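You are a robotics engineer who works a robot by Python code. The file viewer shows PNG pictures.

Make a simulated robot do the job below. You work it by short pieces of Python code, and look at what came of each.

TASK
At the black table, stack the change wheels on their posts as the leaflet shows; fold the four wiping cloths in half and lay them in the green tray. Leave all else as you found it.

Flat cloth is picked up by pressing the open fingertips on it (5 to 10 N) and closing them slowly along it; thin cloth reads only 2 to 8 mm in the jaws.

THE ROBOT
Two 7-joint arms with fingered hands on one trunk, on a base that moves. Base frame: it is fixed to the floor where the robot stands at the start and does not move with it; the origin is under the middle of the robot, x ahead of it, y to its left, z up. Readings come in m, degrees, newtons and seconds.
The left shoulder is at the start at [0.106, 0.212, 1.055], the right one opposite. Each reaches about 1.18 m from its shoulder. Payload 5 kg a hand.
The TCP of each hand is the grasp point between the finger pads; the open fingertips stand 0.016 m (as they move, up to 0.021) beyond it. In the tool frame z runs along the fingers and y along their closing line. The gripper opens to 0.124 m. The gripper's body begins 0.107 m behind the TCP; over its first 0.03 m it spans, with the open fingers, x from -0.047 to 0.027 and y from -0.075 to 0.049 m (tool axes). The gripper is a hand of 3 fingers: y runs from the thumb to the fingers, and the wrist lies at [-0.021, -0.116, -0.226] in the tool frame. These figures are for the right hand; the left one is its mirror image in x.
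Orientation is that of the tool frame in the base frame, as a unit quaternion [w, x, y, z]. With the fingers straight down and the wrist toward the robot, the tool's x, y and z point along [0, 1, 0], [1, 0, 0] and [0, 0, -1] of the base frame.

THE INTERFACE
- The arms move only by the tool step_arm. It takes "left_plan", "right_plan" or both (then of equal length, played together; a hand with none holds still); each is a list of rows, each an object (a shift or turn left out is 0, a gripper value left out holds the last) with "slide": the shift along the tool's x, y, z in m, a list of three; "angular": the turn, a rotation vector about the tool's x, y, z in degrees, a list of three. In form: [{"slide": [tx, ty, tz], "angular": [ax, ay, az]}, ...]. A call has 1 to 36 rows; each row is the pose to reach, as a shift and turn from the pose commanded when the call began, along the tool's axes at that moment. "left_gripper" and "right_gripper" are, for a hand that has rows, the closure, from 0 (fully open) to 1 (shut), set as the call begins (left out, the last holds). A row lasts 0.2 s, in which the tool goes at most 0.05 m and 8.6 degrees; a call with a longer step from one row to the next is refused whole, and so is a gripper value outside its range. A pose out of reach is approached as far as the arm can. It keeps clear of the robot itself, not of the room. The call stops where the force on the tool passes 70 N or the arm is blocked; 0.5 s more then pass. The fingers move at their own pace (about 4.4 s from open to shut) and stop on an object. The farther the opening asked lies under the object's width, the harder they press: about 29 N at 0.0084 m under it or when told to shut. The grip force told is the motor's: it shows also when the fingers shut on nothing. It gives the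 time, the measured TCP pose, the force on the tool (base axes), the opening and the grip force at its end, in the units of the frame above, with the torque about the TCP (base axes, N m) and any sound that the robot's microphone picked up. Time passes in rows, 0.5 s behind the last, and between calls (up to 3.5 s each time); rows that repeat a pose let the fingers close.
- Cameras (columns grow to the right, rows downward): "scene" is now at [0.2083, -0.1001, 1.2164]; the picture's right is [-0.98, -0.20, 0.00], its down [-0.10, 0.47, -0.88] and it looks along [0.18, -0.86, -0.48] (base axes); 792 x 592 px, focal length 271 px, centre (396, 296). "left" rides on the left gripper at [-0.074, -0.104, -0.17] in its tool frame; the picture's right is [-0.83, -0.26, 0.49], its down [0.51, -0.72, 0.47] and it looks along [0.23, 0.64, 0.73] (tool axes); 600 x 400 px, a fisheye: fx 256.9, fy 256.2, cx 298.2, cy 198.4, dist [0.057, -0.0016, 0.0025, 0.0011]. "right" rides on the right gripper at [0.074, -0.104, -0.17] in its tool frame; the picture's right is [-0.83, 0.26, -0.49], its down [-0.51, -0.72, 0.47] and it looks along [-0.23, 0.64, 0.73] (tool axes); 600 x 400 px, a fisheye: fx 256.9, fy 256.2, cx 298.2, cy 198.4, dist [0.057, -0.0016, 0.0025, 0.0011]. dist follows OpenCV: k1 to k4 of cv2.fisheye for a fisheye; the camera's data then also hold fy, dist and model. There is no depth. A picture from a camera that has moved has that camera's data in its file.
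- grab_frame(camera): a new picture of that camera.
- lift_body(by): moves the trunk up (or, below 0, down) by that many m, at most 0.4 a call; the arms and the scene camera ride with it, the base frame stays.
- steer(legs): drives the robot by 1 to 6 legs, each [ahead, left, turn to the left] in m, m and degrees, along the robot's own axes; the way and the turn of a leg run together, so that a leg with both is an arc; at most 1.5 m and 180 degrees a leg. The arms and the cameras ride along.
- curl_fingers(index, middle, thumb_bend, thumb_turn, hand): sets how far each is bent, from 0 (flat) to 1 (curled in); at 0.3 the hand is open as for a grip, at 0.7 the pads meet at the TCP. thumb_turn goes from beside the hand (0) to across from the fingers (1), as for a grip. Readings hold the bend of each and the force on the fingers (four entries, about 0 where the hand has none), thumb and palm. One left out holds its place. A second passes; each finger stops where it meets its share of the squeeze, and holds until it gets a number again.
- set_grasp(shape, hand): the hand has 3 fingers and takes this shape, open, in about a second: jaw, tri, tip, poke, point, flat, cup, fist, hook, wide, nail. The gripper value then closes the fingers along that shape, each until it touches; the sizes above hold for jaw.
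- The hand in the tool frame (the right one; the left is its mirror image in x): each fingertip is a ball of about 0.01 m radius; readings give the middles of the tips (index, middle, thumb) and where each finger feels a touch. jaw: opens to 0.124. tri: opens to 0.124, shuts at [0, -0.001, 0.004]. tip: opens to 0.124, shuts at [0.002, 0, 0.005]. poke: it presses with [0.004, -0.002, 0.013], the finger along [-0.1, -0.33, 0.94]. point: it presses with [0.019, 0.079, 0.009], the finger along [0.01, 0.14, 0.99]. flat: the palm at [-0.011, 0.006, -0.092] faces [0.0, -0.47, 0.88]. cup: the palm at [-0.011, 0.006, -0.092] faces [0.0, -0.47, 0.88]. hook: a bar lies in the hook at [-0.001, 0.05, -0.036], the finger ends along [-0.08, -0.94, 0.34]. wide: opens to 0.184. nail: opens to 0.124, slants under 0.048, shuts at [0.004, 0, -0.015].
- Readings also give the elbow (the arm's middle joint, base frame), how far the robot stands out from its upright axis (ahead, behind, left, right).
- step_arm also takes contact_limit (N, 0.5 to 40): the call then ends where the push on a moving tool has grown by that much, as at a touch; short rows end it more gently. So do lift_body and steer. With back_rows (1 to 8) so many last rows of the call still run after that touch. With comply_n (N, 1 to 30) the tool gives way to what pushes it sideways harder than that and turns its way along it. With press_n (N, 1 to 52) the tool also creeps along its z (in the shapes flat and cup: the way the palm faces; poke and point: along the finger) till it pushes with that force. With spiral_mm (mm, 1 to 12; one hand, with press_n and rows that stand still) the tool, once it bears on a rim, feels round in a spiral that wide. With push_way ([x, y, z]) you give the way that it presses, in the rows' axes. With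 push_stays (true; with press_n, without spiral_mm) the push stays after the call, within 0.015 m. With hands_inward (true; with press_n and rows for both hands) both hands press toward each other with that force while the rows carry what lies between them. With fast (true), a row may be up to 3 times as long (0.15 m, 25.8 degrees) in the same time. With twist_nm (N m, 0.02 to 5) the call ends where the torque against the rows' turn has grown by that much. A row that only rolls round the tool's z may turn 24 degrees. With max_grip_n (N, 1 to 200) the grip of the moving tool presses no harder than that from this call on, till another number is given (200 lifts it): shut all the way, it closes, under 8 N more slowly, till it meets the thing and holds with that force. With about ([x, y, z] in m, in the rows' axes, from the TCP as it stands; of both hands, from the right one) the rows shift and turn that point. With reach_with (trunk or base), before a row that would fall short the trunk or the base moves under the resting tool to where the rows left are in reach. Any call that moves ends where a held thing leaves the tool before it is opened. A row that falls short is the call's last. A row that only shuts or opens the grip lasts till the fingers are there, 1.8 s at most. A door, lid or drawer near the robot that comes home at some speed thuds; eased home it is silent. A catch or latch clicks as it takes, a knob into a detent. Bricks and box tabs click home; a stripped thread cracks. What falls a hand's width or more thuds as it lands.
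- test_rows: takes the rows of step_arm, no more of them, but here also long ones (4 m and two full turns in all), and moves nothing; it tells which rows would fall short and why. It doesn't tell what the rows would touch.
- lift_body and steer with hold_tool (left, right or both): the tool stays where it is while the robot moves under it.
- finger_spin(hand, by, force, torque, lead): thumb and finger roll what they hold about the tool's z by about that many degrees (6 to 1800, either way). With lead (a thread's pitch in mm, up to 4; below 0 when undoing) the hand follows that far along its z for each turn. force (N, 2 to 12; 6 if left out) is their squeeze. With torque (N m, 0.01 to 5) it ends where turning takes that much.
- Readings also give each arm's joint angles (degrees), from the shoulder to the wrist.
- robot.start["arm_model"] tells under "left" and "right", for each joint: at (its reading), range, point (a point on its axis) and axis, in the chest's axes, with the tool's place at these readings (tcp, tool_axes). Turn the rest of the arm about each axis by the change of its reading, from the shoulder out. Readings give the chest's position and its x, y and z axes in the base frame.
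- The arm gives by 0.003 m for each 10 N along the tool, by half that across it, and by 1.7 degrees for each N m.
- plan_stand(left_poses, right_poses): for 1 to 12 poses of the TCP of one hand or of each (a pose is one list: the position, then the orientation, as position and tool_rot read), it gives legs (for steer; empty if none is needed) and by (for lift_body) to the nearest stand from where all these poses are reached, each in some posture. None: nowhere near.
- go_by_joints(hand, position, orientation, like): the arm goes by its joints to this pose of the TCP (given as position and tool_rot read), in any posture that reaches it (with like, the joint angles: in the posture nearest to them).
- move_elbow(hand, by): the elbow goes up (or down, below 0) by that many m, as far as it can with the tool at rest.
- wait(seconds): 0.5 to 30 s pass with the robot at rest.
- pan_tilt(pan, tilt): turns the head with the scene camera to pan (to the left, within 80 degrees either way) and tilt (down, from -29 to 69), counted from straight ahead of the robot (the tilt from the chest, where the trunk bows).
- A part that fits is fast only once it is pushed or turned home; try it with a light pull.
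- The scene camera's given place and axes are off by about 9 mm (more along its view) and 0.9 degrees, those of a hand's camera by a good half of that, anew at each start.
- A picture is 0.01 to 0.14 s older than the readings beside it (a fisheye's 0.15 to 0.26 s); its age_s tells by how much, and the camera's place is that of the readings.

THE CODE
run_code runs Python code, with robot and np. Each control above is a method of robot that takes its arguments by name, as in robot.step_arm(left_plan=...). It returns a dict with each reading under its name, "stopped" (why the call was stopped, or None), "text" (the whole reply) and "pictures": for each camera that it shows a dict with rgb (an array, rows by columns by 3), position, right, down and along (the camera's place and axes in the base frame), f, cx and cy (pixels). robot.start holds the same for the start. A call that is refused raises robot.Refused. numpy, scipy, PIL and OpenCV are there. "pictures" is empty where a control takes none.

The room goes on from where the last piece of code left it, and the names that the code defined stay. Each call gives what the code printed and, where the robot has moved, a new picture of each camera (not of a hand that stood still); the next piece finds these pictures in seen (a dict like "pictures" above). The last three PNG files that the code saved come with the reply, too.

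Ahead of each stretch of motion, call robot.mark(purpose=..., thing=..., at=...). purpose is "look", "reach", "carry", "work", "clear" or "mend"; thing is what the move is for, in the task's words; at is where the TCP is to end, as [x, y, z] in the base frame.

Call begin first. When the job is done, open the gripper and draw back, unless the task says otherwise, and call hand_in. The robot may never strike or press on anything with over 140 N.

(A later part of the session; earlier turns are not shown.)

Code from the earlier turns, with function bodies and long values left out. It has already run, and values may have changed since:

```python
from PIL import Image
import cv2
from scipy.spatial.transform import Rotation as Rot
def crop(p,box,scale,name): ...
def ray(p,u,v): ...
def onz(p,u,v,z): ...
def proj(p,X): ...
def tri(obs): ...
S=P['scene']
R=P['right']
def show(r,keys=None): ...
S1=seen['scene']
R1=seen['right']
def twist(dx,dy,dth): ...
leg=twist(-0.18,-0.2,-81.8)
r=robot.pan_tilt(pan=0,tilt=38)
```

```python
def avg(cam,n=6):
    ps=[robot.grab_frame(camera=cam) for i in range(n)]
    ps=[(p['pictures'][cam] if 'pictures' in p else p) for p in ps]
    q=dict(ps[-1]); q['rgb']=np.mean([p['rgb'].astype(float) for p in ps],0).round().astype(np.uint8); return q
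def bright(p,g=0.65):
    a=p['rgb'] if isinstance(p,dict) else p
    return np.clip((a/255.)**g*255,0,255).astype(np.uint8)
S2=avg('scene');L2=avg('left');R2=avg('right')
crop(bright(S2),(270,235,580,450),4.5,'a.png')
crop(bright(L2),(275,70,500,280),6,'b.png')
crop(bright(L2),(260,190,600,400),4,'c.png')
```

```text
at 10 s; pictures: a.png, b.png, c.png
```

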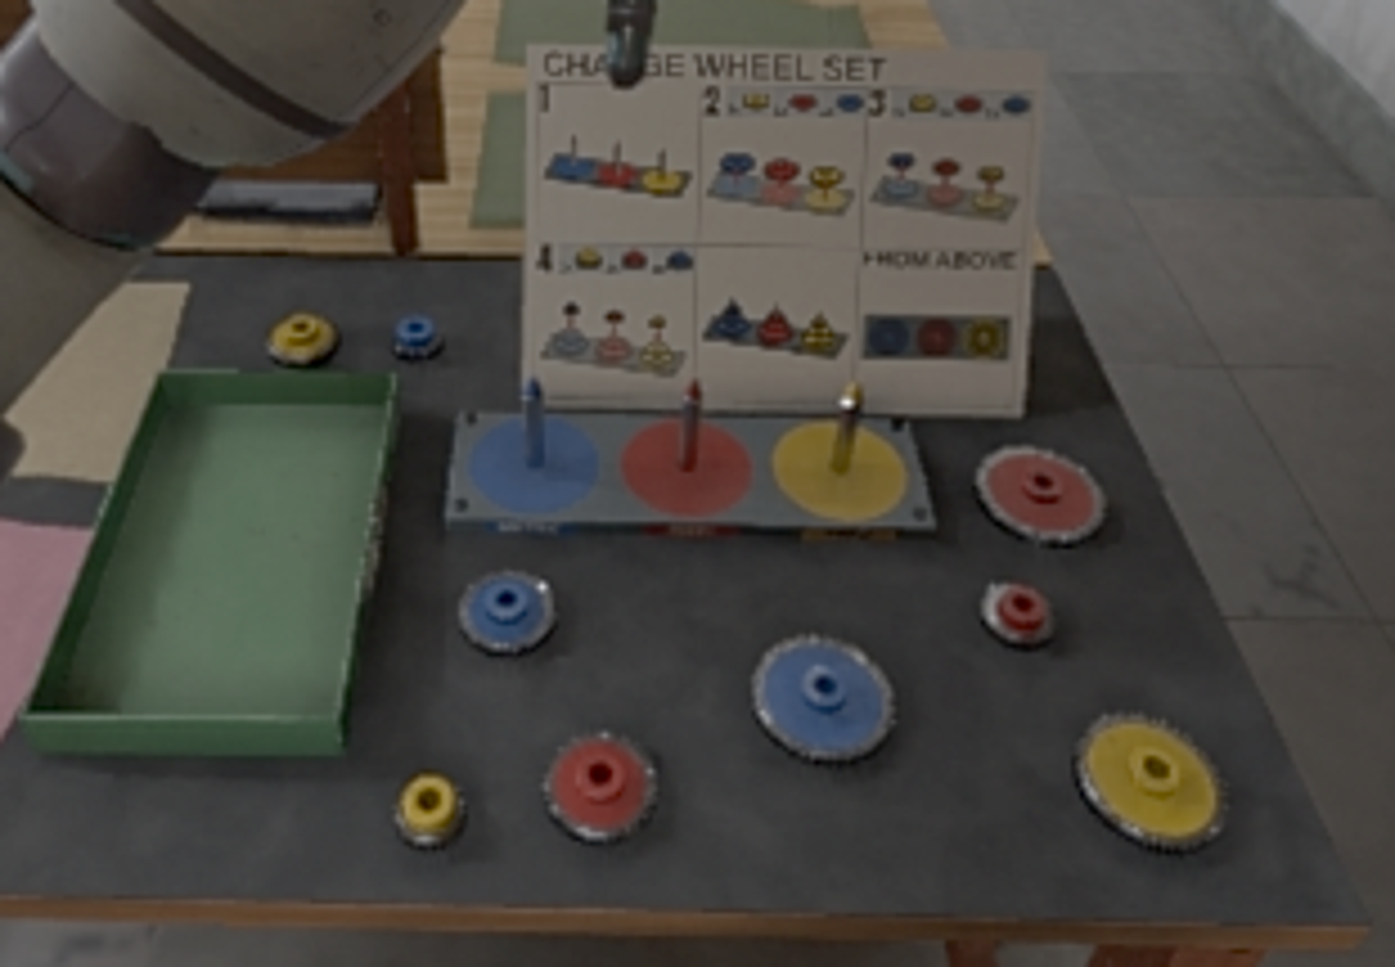

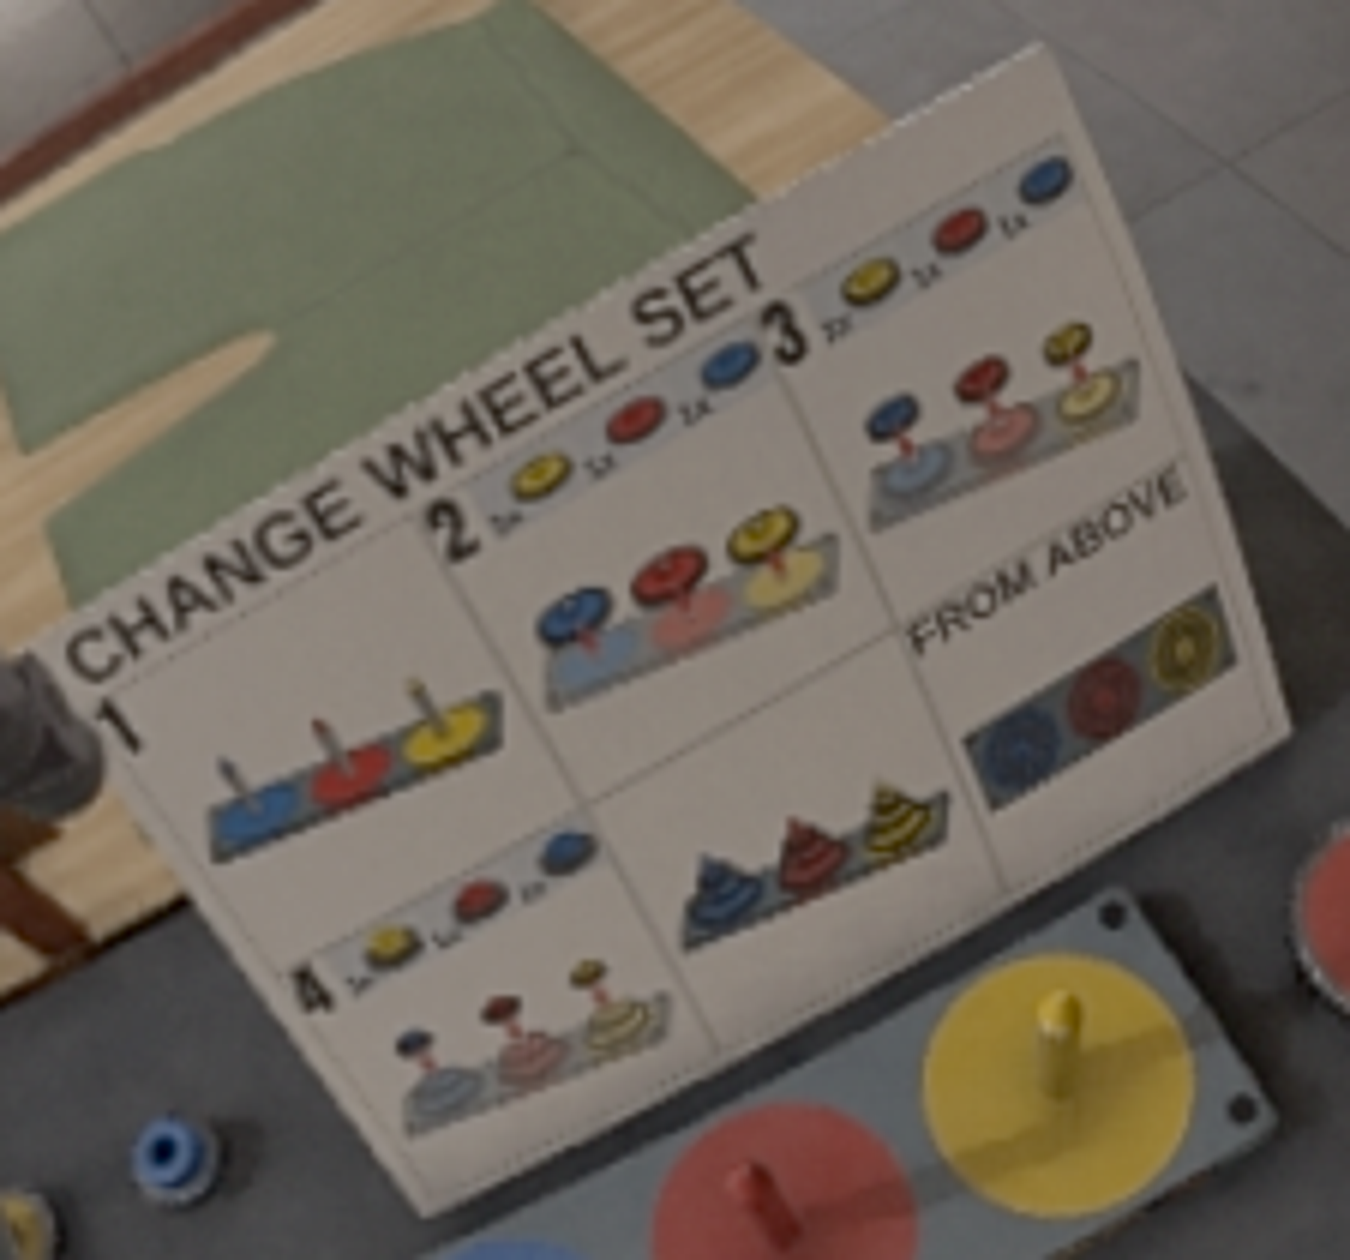

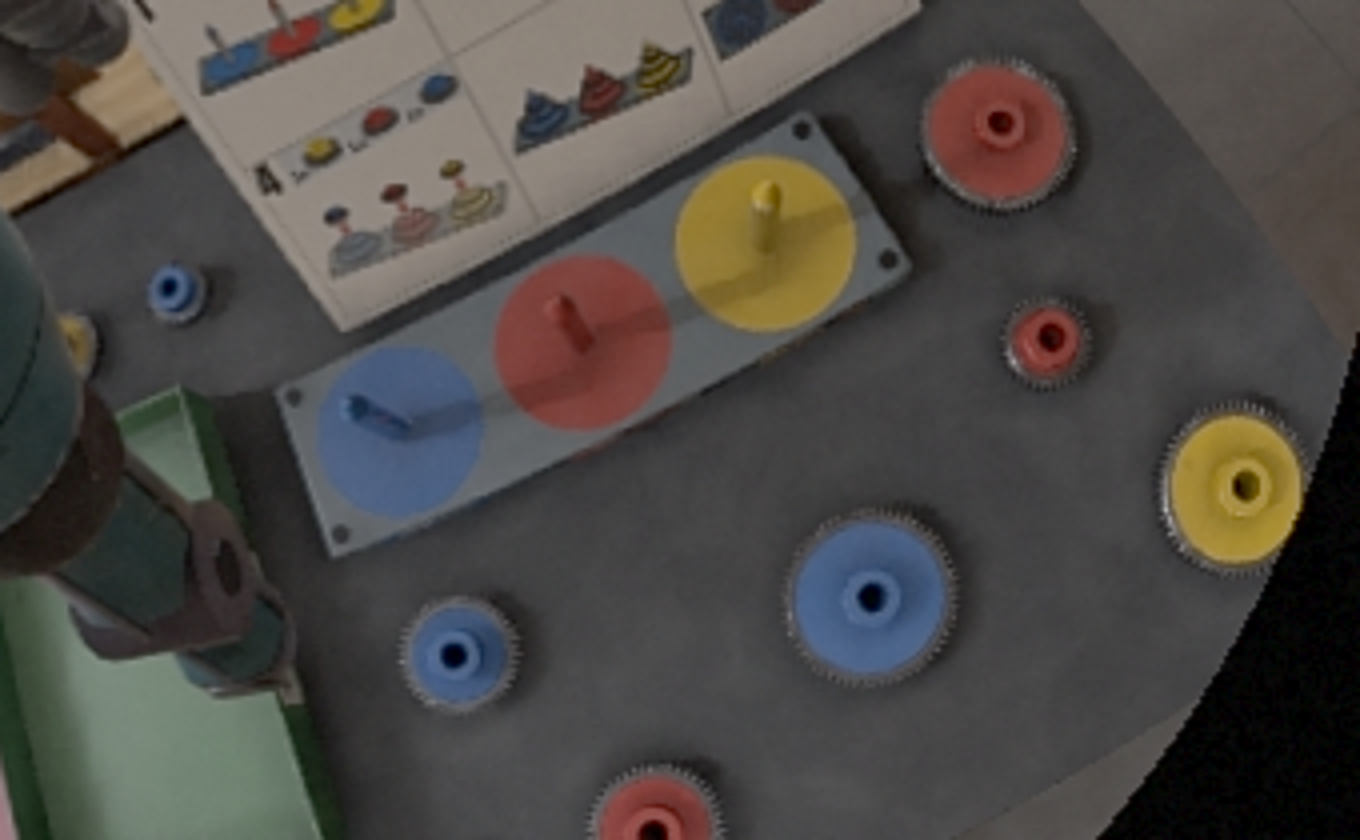

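```python
fS={k:(270+x/4.5,235+y/4.5) for k,(x,y) in dict(Ym=(301,325),Bs=(415,326),Bm=(507,599),Ys=(429,800),Rm=(601,774),Bl=(824,684),Rl=(1042,482),Rs=(1023,604),Yl=(1156,768),
  tB=(533,378),tR=(695,380),tY=(853,382),s1=(471,418),s2=(461,504),s3=(897,426),s4=(919,513),dB=(534,465),dR=(687,467),dY=(840,470)).items()}
fL={k:(260+x/4,190+y/4) for k,(x,y) in dict(Bs=(170,287),Bm=(454,655),Rm=(653,832),Bl=(871,596),Rl=(1000,122),Rs=(1051,338),Yl=(1246,486),
  tB=(350,405),tR=(557,302),tY=(767,187),s1=(294,397),s2=(340,534),s3=(801,130),s4=(888,259),dB=(400,431),dR=(583,342),dY=(766,243)).items()}
for k in fL:
    X,e=tri([(S2,*fS[k]),(L2,*fL[k])]); print(k,X.round(4),e)
print({k:v for k,v in S2.items() if k!='rgb'}); print({k:v for k,v in L2.items() if k!='rgb'})
crop(bright(R2),(60,0,300,200),6,'a.png')
crop(bright(S2),(440,330,550,430),12,'b.png')
crop(bright(S2),(320,295,430,430),9,'c.png')
```

```text
Bs [ 0.1033 -1.1143  0.8555] [[0.5, 0.3], [-0.8, -0.0]]
Bm [-0.0268 -0.8618  0.8423] [[-0.1, -0.0], [0.3, -0.0]]
Rm [-0.1074 -0.75    0.8354] [[-0.5, -0.1], [0.7, -0.1]]
Bl [-0.2389 -0.8341  0.8371] [[-1.1, -0.1], [1.6, -0.5]]
Rl [-0.3995 -1.037   0.8363] [[-1.7, 0.3], [2.1, -1.4]]
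Rs [-0.372  -0.9203  0.8353] [[-1.8, 0.2], [2.3, -1.2]]
Yl [-0.4392 -0.8113  0.8311] [[-1.8, 0.2], [2.2, -1.1]]
tB [-0.0233 -0.9889  0.9306] [[0.2, 0.1], [-0.3, 0.0]]
tR [-0.1359 -1.0062  0.9312] [[-0.7, -0.1], [1.2, -0.3]]
tY [-0.2471 -1.0237  0.9298] [[-1.0, 0.0], [1.7, -0.7]]
s1 [ 0.0353 -1.0245  0.846 ] [[0.1, 0.1], [-0.1, 0.0]]
s2 [ 0.0239 -0.9402  0.8414] [[0.0, 0.0], [0.0, -0.0]]
s3 [-0.2931 -1.0769  0.8401] [[-1.5, 0.0], [2.1, -1.0]]
s4 [-0.3072 -0.9919  0.8358] [[-1.3, 0.1], [1.8, -0.9]]
dB [-0.0217 -0.9893  0.8395] [[-0.0, 0.0], [0.1, -0.0]]
dR [-0.1356 -1.0067  0.8399] [[-0.6, -0.1], [1.0, -0.3]]
dY [-0.2493 -1.0246  0.8376] [[-1.3, -0.0], [1.9, -0.8]]
{'position': array([-0.1543, -0.3544,  1.5321]), 'right': array([-0.9861, -0.166 ,  0.    ]), 'down': array([-0.1023,  0.6074, -0.7878]), 'along': array([ 0.1307, -0.7768, -0.616 ]), 'f': 271.1, 'cx': 396.0, 'cy': 296.0, 'age_s': 0.049}
{'position': array([-0.173 , -0.8654,  1.4098]), 'right': array([-0.8604,  0.1147, -0.4965]), 'down': array([ 0.3757,  0.8011, -0.466 ]), 'along': array([ 0.3442, -0.5875, -0.7324]), 'f': 256.9, 'cx': 298.2, 'cy': 198.4, 'fy': 256.2, 'dist': array([ 0.057 , -0.0016,  0.0025,  0.0011]), 'model': 'fisheye', 'age_s': 0.244}
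at 10 s; pictures: a.png, b.png, c.png
```

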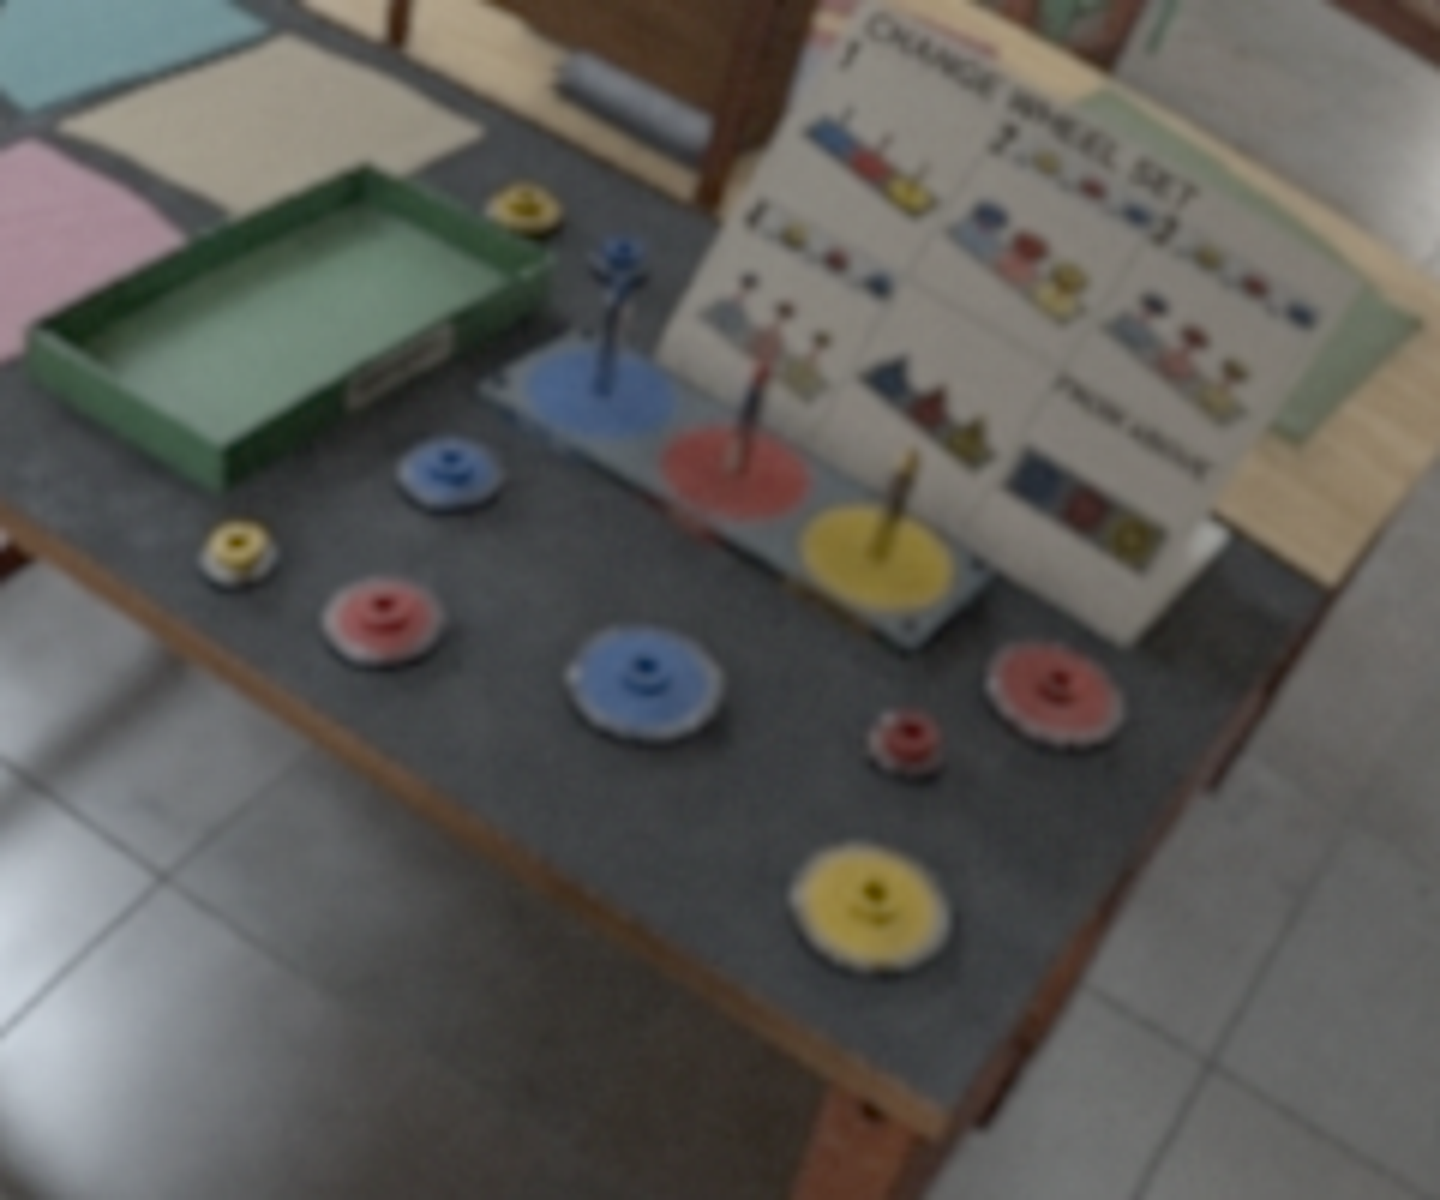

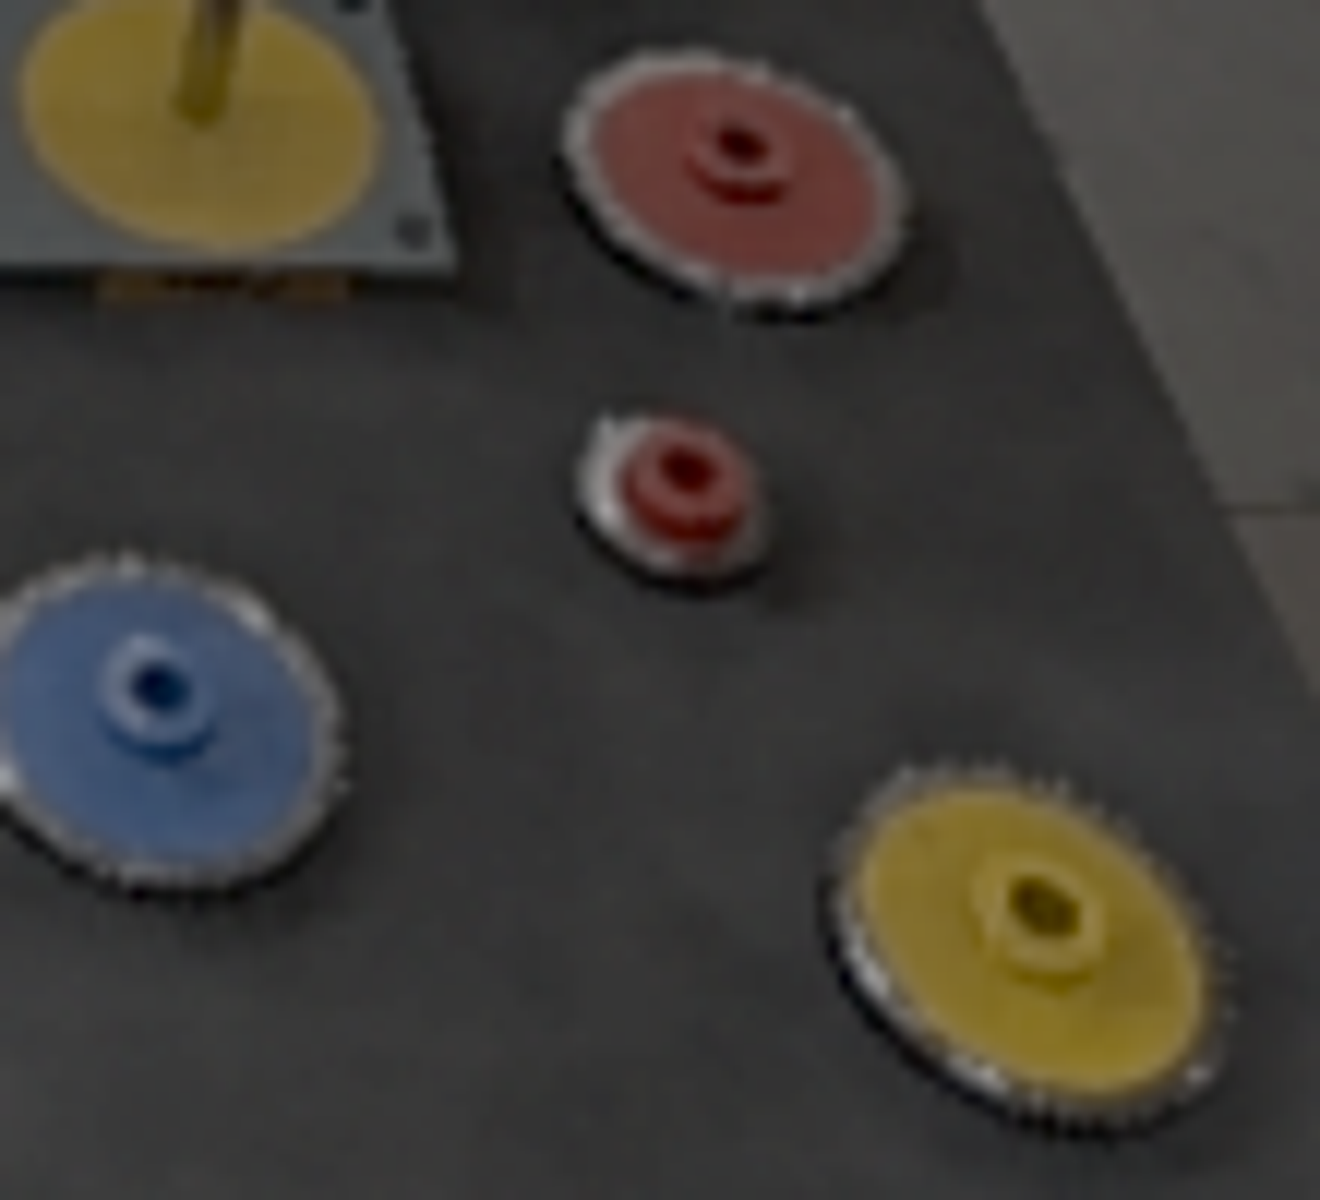

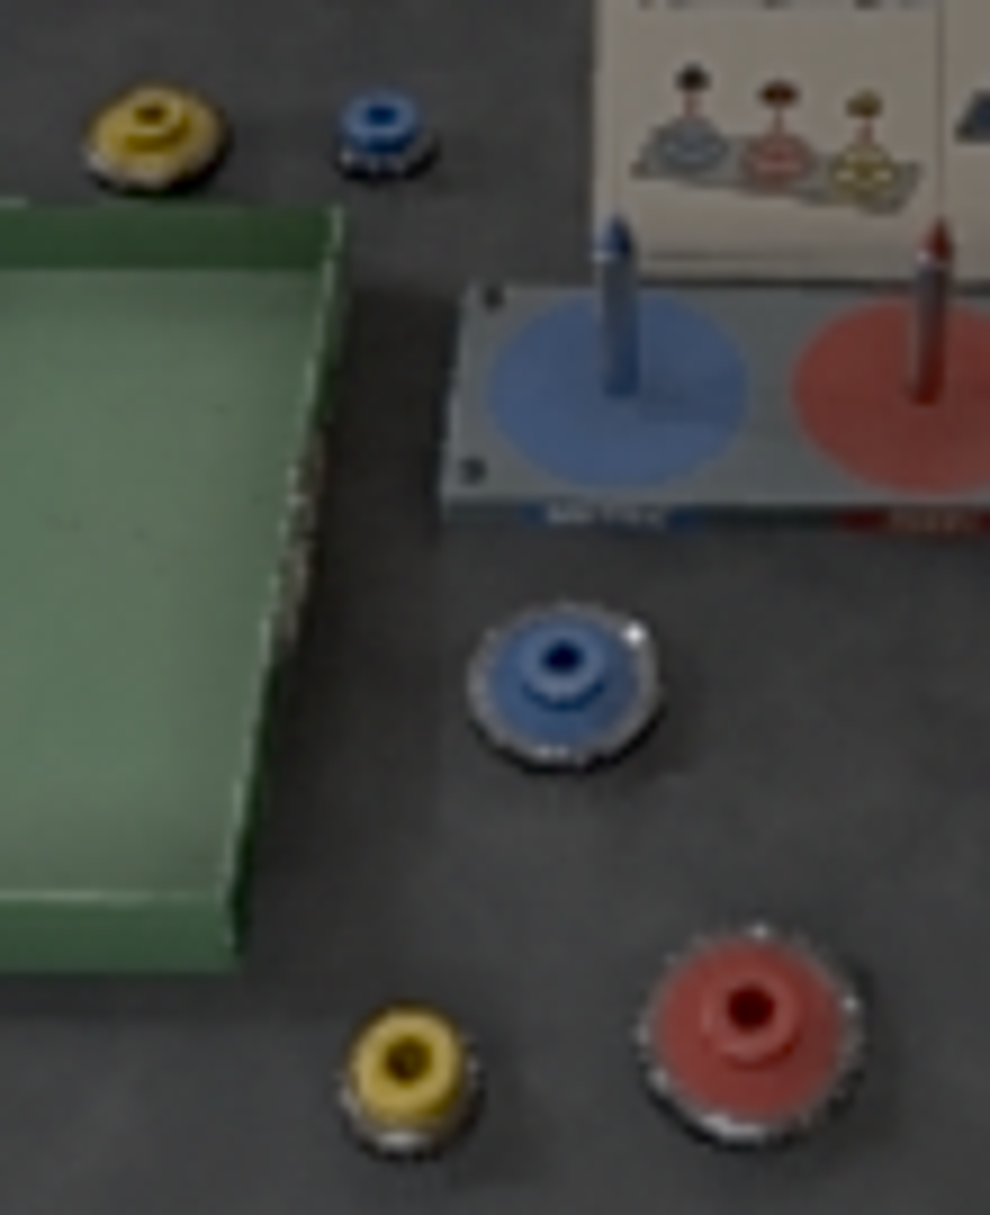

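```python
from scipy.optimize import least_squares
fR={k:(60+x/6,y/6) for k,(x,y) in dict(Ym=(524,203),Bs=(621,253),Bm=(451,459),Ys=(237,542),Rm=(383,603),Bl=(645,665),Rl=(1060,680),Rs=(912,730),Yl=(875,889),dB=(601,389),dR=(735,471),dY=(877,558),s2=(500,384),s4=(907,626),s3=(978,566),tY=(911,452),
   cNR=(950,1110),cFR=(1335,585),trNR=(222,453),trNL=(28,330),trFL=(366,165),trFR=(552,255),lfTR=(1363,275),lfBR=(1127,645),lfBL=(657,357)).items()}
fS.update({k:(270+x/4.5,235+y/4.5) for k,(x,y) in dict(cNR=(1368,925),cFR=(1050,265),trNR=(347,716),trNL=(22,713),trFL=(162,372),trFR=(396,374),lfTR=(1048,51),lfTL=(527,45),lfBR=(1024,416),lfBL=(521,409)).items()})
fL.update(trFR=(260+180/4,190+388/4),lfTR=(275+1041/6,70+42/6),lfBR=(275+1291/6,70+735/6),lfBL=(275+423/6,70+1218/6))
crop(bright(R1),(190,120,400,400),4.5,'a.png')
crop(bright(R),(230,70,480,400),4,'b.png')
crop(bright(S1),(190,260,570,430),3.6,'c.png')
```

```text
at 10 s; pictures: a.png, b.png, c.png
```

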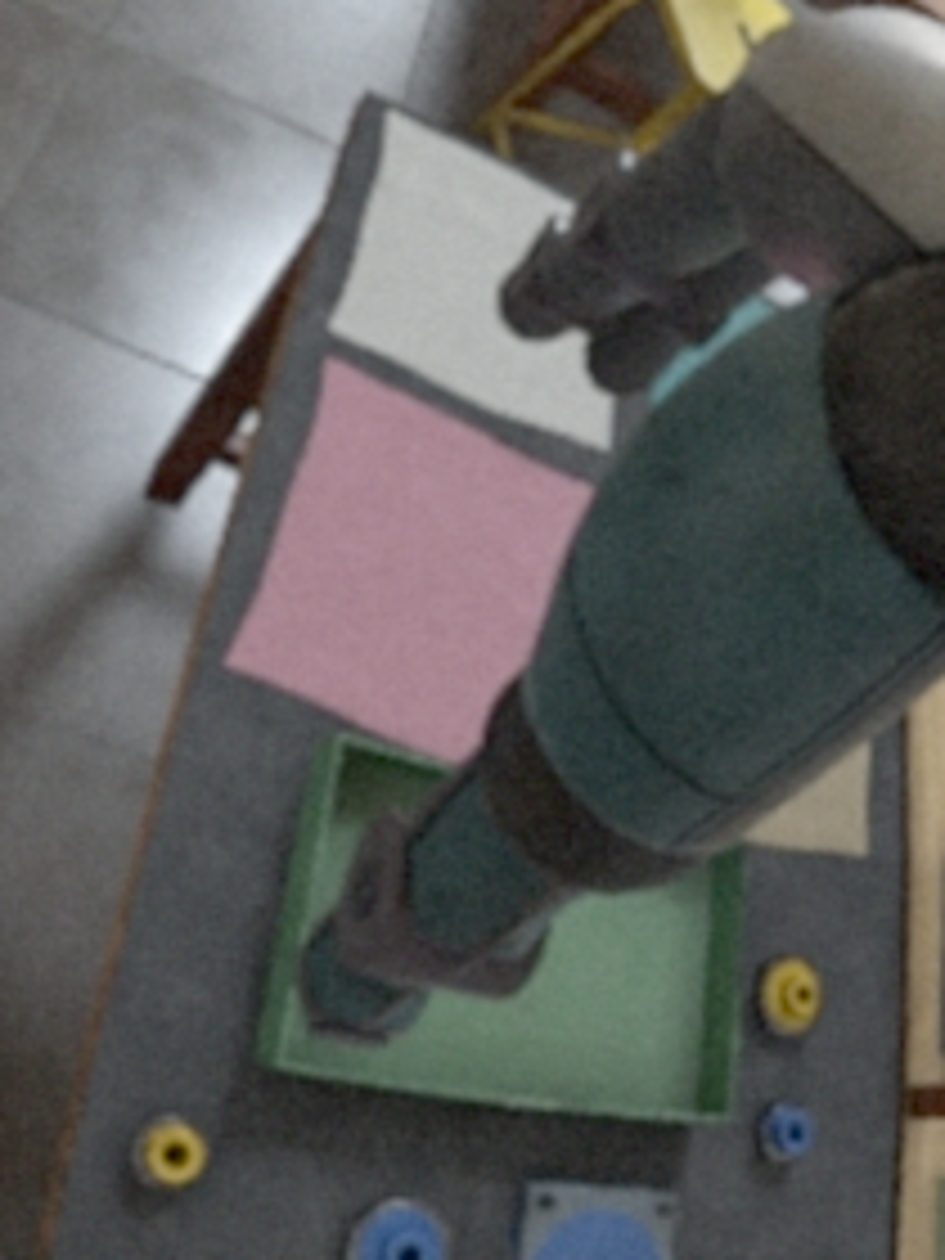

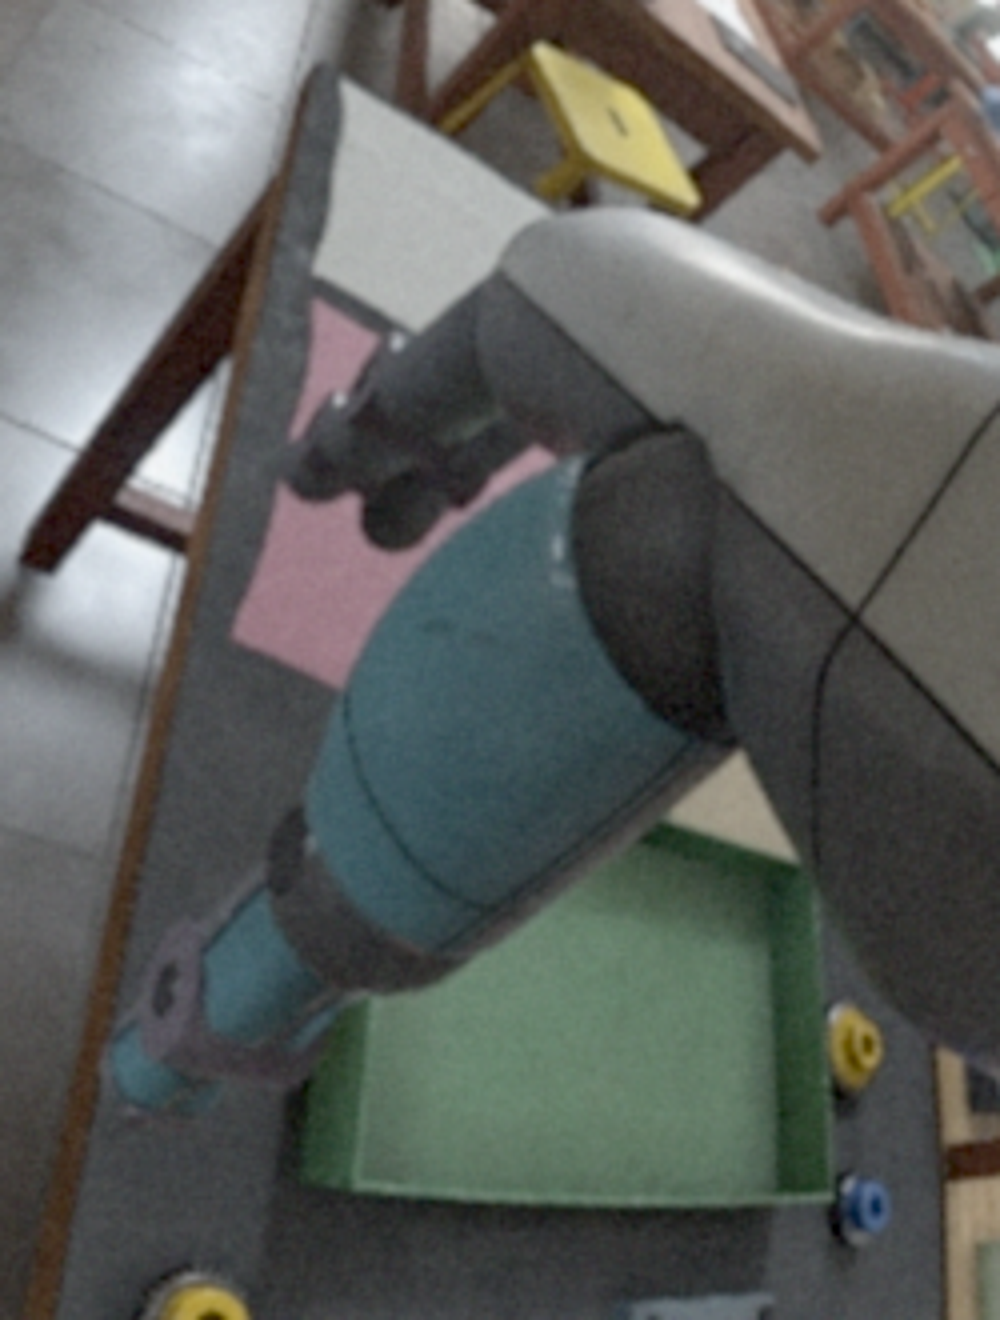

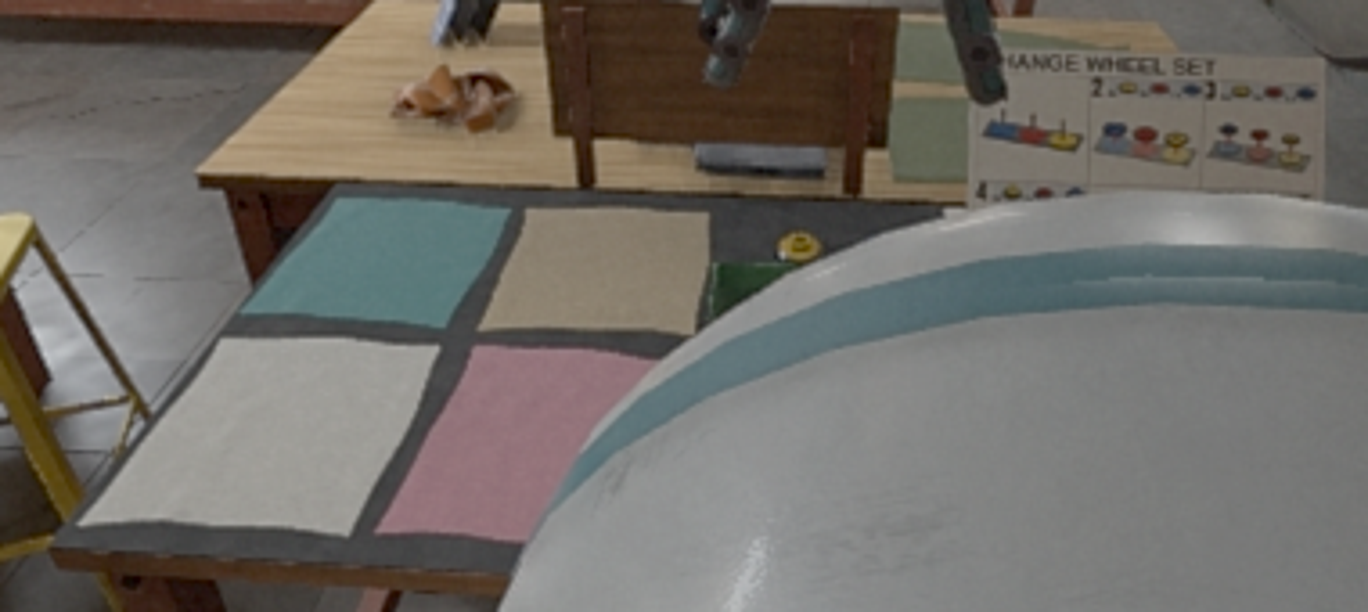

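```python
def sc(d,ox,oy,s): return {k:(ox+x/s,oy+y/s) for k,(x,y) in d.items()}
fR1=sc(dict(cNL=(370,91),w1=(388,110),w2=(330,326),w3=(612,449),p1=(328,357),p2=(224,664),n3=(866,855),trNR=(276,1066),trNL=(340,737),trFR=(727,1117),Ys=(174,1154),Ym=(800,994),Bs=(794,1131),Bm=(408,1252),s2=(546,1200),s1=(660,1209)),190,120,4.5)
fR0=sc(dict(w1=(342,78),w2=(313,273),p1=(314,297),p2=(232,636),trNR=(358,1186),trFR=(830,1198),Ym=(864,1043),Bs=(873,1208)),230,70,4)
fS1=sc(dict(cNL=(50,549),w1=(76,526),w2=(350,535),w3=(439,346),w4=(220,338),p1=(375,533),p4=(474,346),t1=(242,314),t2=(444,326),t3=(510,209),t4=(338,198),n1=(479,330),n2=(695,334),n3=(709,213),n4=(527,209),Ym=(799,240),lfTR=(1325,58),cFL=(335,185)),190,260,3.6)
fS0=sc(dict(cNL=(45,488),w1=(73,472),w2=(360,480),w3=(431,349),w4=(214,342),p1=(385,479),p2=(675,499),p3=(690,361),p4=(468,348),t1=(228,327),t2=(435,335),t3=(487,261),t4=(319,254),n1=(469,336),n2=(684,342),n3=(680,264),n4=(502,261),trFL=(698,284),trFR=(864,287),trNL=(711,420)),190,170,3)
fS0.update(sc(dict(lfTR=(1077,115),tB=(360,531),tR=(626,534),tY=(895,537),s1=(182,663),s2=(235,743),dB=(322,708)),470,180,7))
VIEWS=[('scene',S,fS0),('scene',S1,fS1),('scene',S2,fS),('right',R,fR0),('right',R1,fR1),('right',R2,fR),('left',L2,fL)]
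def corr(p,m,v=np.zeros(6)):
    # m: mount offset in camera axes (t, rotvec); v: per-view offset in base axes
    A=np.stack([p['right'],p['down'],p['along']],1).astype(float)
    U,_,Vt=np.linalg.svd(A);A=U@Vt
    q=dict(p); B=Rot.from_rotvec(v[3:]).as_matrix()@A@Rot.from_rotvec(m[3:]).as_matrix()
    q['position']=np.array(p['position'])+A@m[:3]+v[:3]; q['right'],q['down'],q['along']=B.T; return q
GROUPS={'table':['cNL','cNR','cFR','cFL'],'cloth':['w1','w2','w3','w4','p1','p2','p3','p4','t1','t2','t3','t4','n1','n2','n3','n4'],
 'hub':['Ym','Bs','Bm','Ys','Rm','Bl','Rl','Rs','Yl'],'plate':['s1','s2','s3','s4','dB','dR','dY'],'tip':['tB','tR','tY'],'tray':['trNR','trNL','trFL','trFR']}
CAMS=['scene','right','left']
def BA(VIEWS,extra=None,sv=(0.0015,0.0015),verbose=True):
    names=sorted({k for _,_,f in VIEWS for k in f})
    grp={k:g for g,l in GROUPS.items() for k in l}
    X0={}
    for k in names:
        ob=[(p,*f[k]) for _,p,f in VIEWS if k in f]
        X0[k]=tri(ob)[0] if len(ob)>1 else onz(*ob[0],0.81)
    gs=list(GROUPS)
    x0=np.concatenate([np.zeros(18),np.zeros(6*len(VIEWS)),[np.mean([X0[k][2] for k in GROUPS[g] if k in X0]) for g in gs],np.concatenate([X0[k] for k in names])])
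    def unpack(x):
        M={c:x[6*i:6*i+6] for i,c in enumerate(CAMS)}; o=18
        V=x[o:o+6*len(VIEWS)].reshape(-1,6); o+=6*len(VIEWS)
        Z=dict(zip(gs,x[o:o+len(gs)])); o+=len(gs)
        return M,V,Z,dict(zip(names,x[o:].reshape(-1,3)))
    def res(x,split=False):
        M,V,Z,X=unpack(x); out=[];per=[]
        for (c,p,f),v in zip(VIEWS,V):
            q=corr(p,M[c],v); e=(proj(q,[X[k] for k in f])-np.array(list(f.values()))); out.append(e.ravel()/0.4); per.append(e)
            out.append(v[:3]/sv[0]); out.append(v[3:]/sv[1])
        if split: return per
        for c in CAMS:
            s=1 if c=='scene' else 0.6
            out.append(M[c][:3]/(np.array([0.004,0.004,0.008])*s)); out.append(M[c][3:]/(0.01*s))
        out.append([(X[k][2]-Z[grp[k]])/0.0005 for k in names if k in grp])
        out.append([(Z['cloth']-Z['table']-0.002)/0.001])
        for a,b in(('tB','dB'),('tR','dR'),('tY','dY')): out.append((X[a]-X[b])[:2]/0.0003)
        if extra: out.append(extra(M,V,Z,X))
        return np.concatenate(out)
    s=least_squares(res,x0,loss='soft_l1',x_scale=0.001)
    M,V,Z,X=unpack(s.x)
    if verbose:
        for c in CAMS: print(c,(M[c][:3]*1000).round(1),np.degrees(M[c][3:]).round(2))
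        for (c,p,f),v,e in zip(VIEWS,V,res(s.x,True)): print(c,(v[:3]*1000).round(1),np.degrees(v[3:]).round(2),'rms',np.sqrt((e**2).mean()).round(2),[(k,ee.round(1).tolist()) for k,ee in zip(f,e) if np.abs(ee).max()>1.2])
        print({g:round(z,4) for g,z in Z.items()})
    return M,V,Z,X
M,V,Z,X=BA(VIEWS)
for k in X: print(k,X[k].round(4))
```

```text
scene [1.5 4.3 2.8] [-0.15 -0.1  -0.53]
right [0.5 0.8 1.8] [-0.04 -0.12 -0.13]
left [ 0.1 -4.2 -4.7] [ 0.6   0.08 -0.28]
scene [-0.7  1.1  0.5] [-0.01 -0.01  0.01] rms 0.3 []
scene [-0.1 -0.8 -0.3] [-0.   -0.01 -0.03] rms 0.26 []
scene [ 0.5 -0.  -0.7] [0.01 0.02 0.03] rms 0.32 [('trNR', [-1.4, 0.1])]
right [0.3 0.4 0.3] [-0.07 -0.03  0.01] rms 0.37 []
right [ 0.4 -1.   0.1] [-0.02  0.01  0.01] rms 0.36 [('w2', [-0.1, 1.2])]
right [-0.   0.9 -0.5] [ 0.04 -0.11 -0.01] rms 0.38 []
left [-0.5 -0.5  0.6] [-0.02  0.01 -0.  ] rms 0.17 []
{'table': np.float64(0.797), 'cloth': np.float64(0.7993), 'hub': np.float64(0.821), 'plate': np.float64(0.8159), 'tip': np.float64(0.9073), 'tray': np.float64(0.8355)}
Bl [-0.245  -0.8402  0.8211]
Bm [-0.0261 -0.8694  0.821 ]
Bs [ 0.1138 -1.1389  0.8209]
Rl [-0.4102 -1.05    0.821 ]
Rm [-0.1105 -0.7534  0.821 ]
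Rs [-0.3813 -0.9292  0.8211]
Yl [-0.4485 -0.8169  0.8212]
Ym [ 0.2142 -1.1202  0.8209]
Ys [-0.0115 -0.718   0.8211]
cFL [ 0.891  -1.1434  0.797 ]
cFR [-0.4647 -1.3716  0.7969]
cNL [ 0.794  -0.5436  0.797 ]
cNR [-0.5609 -0.7533  0.797 ]
dB [-0.0203 -1.0034  0.8158]
dR [-0.138  -1.0222  0.8158]
dY [-0.2557 -1.04    0.8158]
lfBL [ 0.0067 -1.0803  0.8001]
lfBR [-0.4102 -1.1432  0.8009]
lfTL [ 0.0873 -1.5076  0.912 ]
lfTR [-0.3853 -1.2908  1.0634]
n1 [ 0.5513 -0.8957  0.7994]
n2 [ 0.3063 -0.941   0.7993]
n3 [ 0.3497 -1.1879  0.7994]
n4 [ 0.5973 -1.1422  0.7993]
p1 [ 0.5192 -0.6166  0.7993]
p2 [ 0.2717 -0.6428  0.7994]
p3 [ 0.2932 -0.8934  0.7993]
p4 [ 0.5428 -0.8681  0.7994]
s1 [ 0.0406 -1.0423  0.8159]
s2 [ 0.0271 -0.9524  0.816 ]
s3 [-0.3022 -1.096   0.8158]
s4 [-0.3159 -1.005   0.816 ]
t1 [ 0.8376 -0.8585  0.7993]
t2 [ 0.5924 -0.8919  0.7994]
t3 [ 0.6189 -1.137   0.7993]
t4 [ 0.8655 -1.1094  0.7993]
tB [-0.0203 -1.0034  0.9071]
tR [-0.1379 -1.0222  0.9074]
tY [-0.2556 -1.04    0.9074]
trFL [ 0.3018 -1.0299  0.8355]
trFR [ 0.1085 -1.0628  0.836 ]
trNL [ 0.2506 -0.7193  0.8353]
trNR [ 0.0544 -0.7531  0.8356]
w1 [ 0.786  -0.5658  0.7994]
w2 [ 0.5399 -0.6098  0.7994]
w3 [ 0.5829 -0.8596  0.7993]
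w4 [ 0.8296 -0.8176  0.7994]
at 10 s; pictures: none, as the robot has not moved
```

```python
HD=np.radians(-81.2); AH=np.array([np.cos(HD),np.sin(HD),0]); LF=np.array([-np.sin(HD),np.cos(HD),0]); UP=np.array([0,0,1.])
def rect(p,c,z,half=0.06,res=0.0003,halfv=None,g=0.65):
    hv=halfv or half
    n=int(round(2*half/res)); m=int(round(2*hv/res)); a=(np.arange(n)+0.5)*res-half; b=(np.arange(m)+0.5)*res-hv
    U,Vv=np.meshgrid(a,b); Pw=np.array([c[0],c[1],z])-U[...,None]*LF-Vv[...,None]*AH
    uv=proj(p,Pw.reshape(-1,3)).reshape(m,n,2).astype(np.float32)-0.5
    return cv2.remap(bright(p,g),uv[...,0],uv[...,1],cv2.INTER_CUBIC)
def circ(im,r,res,col=(0,255,0),c=(0,0)):
    cv2.circle(im,(int((im.shape[1]/2-0.5+c[0]/res)*16),int((im.shape[0]/2-0.5+c[1]/res)*16)),int(r/res*16),col,1,cv2.LINE_AA,4)
S2c=corr(S2,M['scene'],V[2]);L2c=corr(L2,M['left'],V[6]);R2c=corr(R2,M['right'],V[5])
rows=[]
for p in (L2c,S2c):
    for z in (0.821,0.809):
        row=[]
        for k in ['Bl','Rl','Bm','Rs']:
            im=rect(p,X[k],z,0.052,0.0003)
            for rr in ((0.007,0.016) if z>0.815 else (0.04,0.03,0.02)): circ(im,rr,0.0003)
            row.append(im)
        rows.append(np.hstack(row))
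Image.fromarray(np.vstack(rows)).save('a.png')
```

```text
at 10 s; pictures: a.png
```

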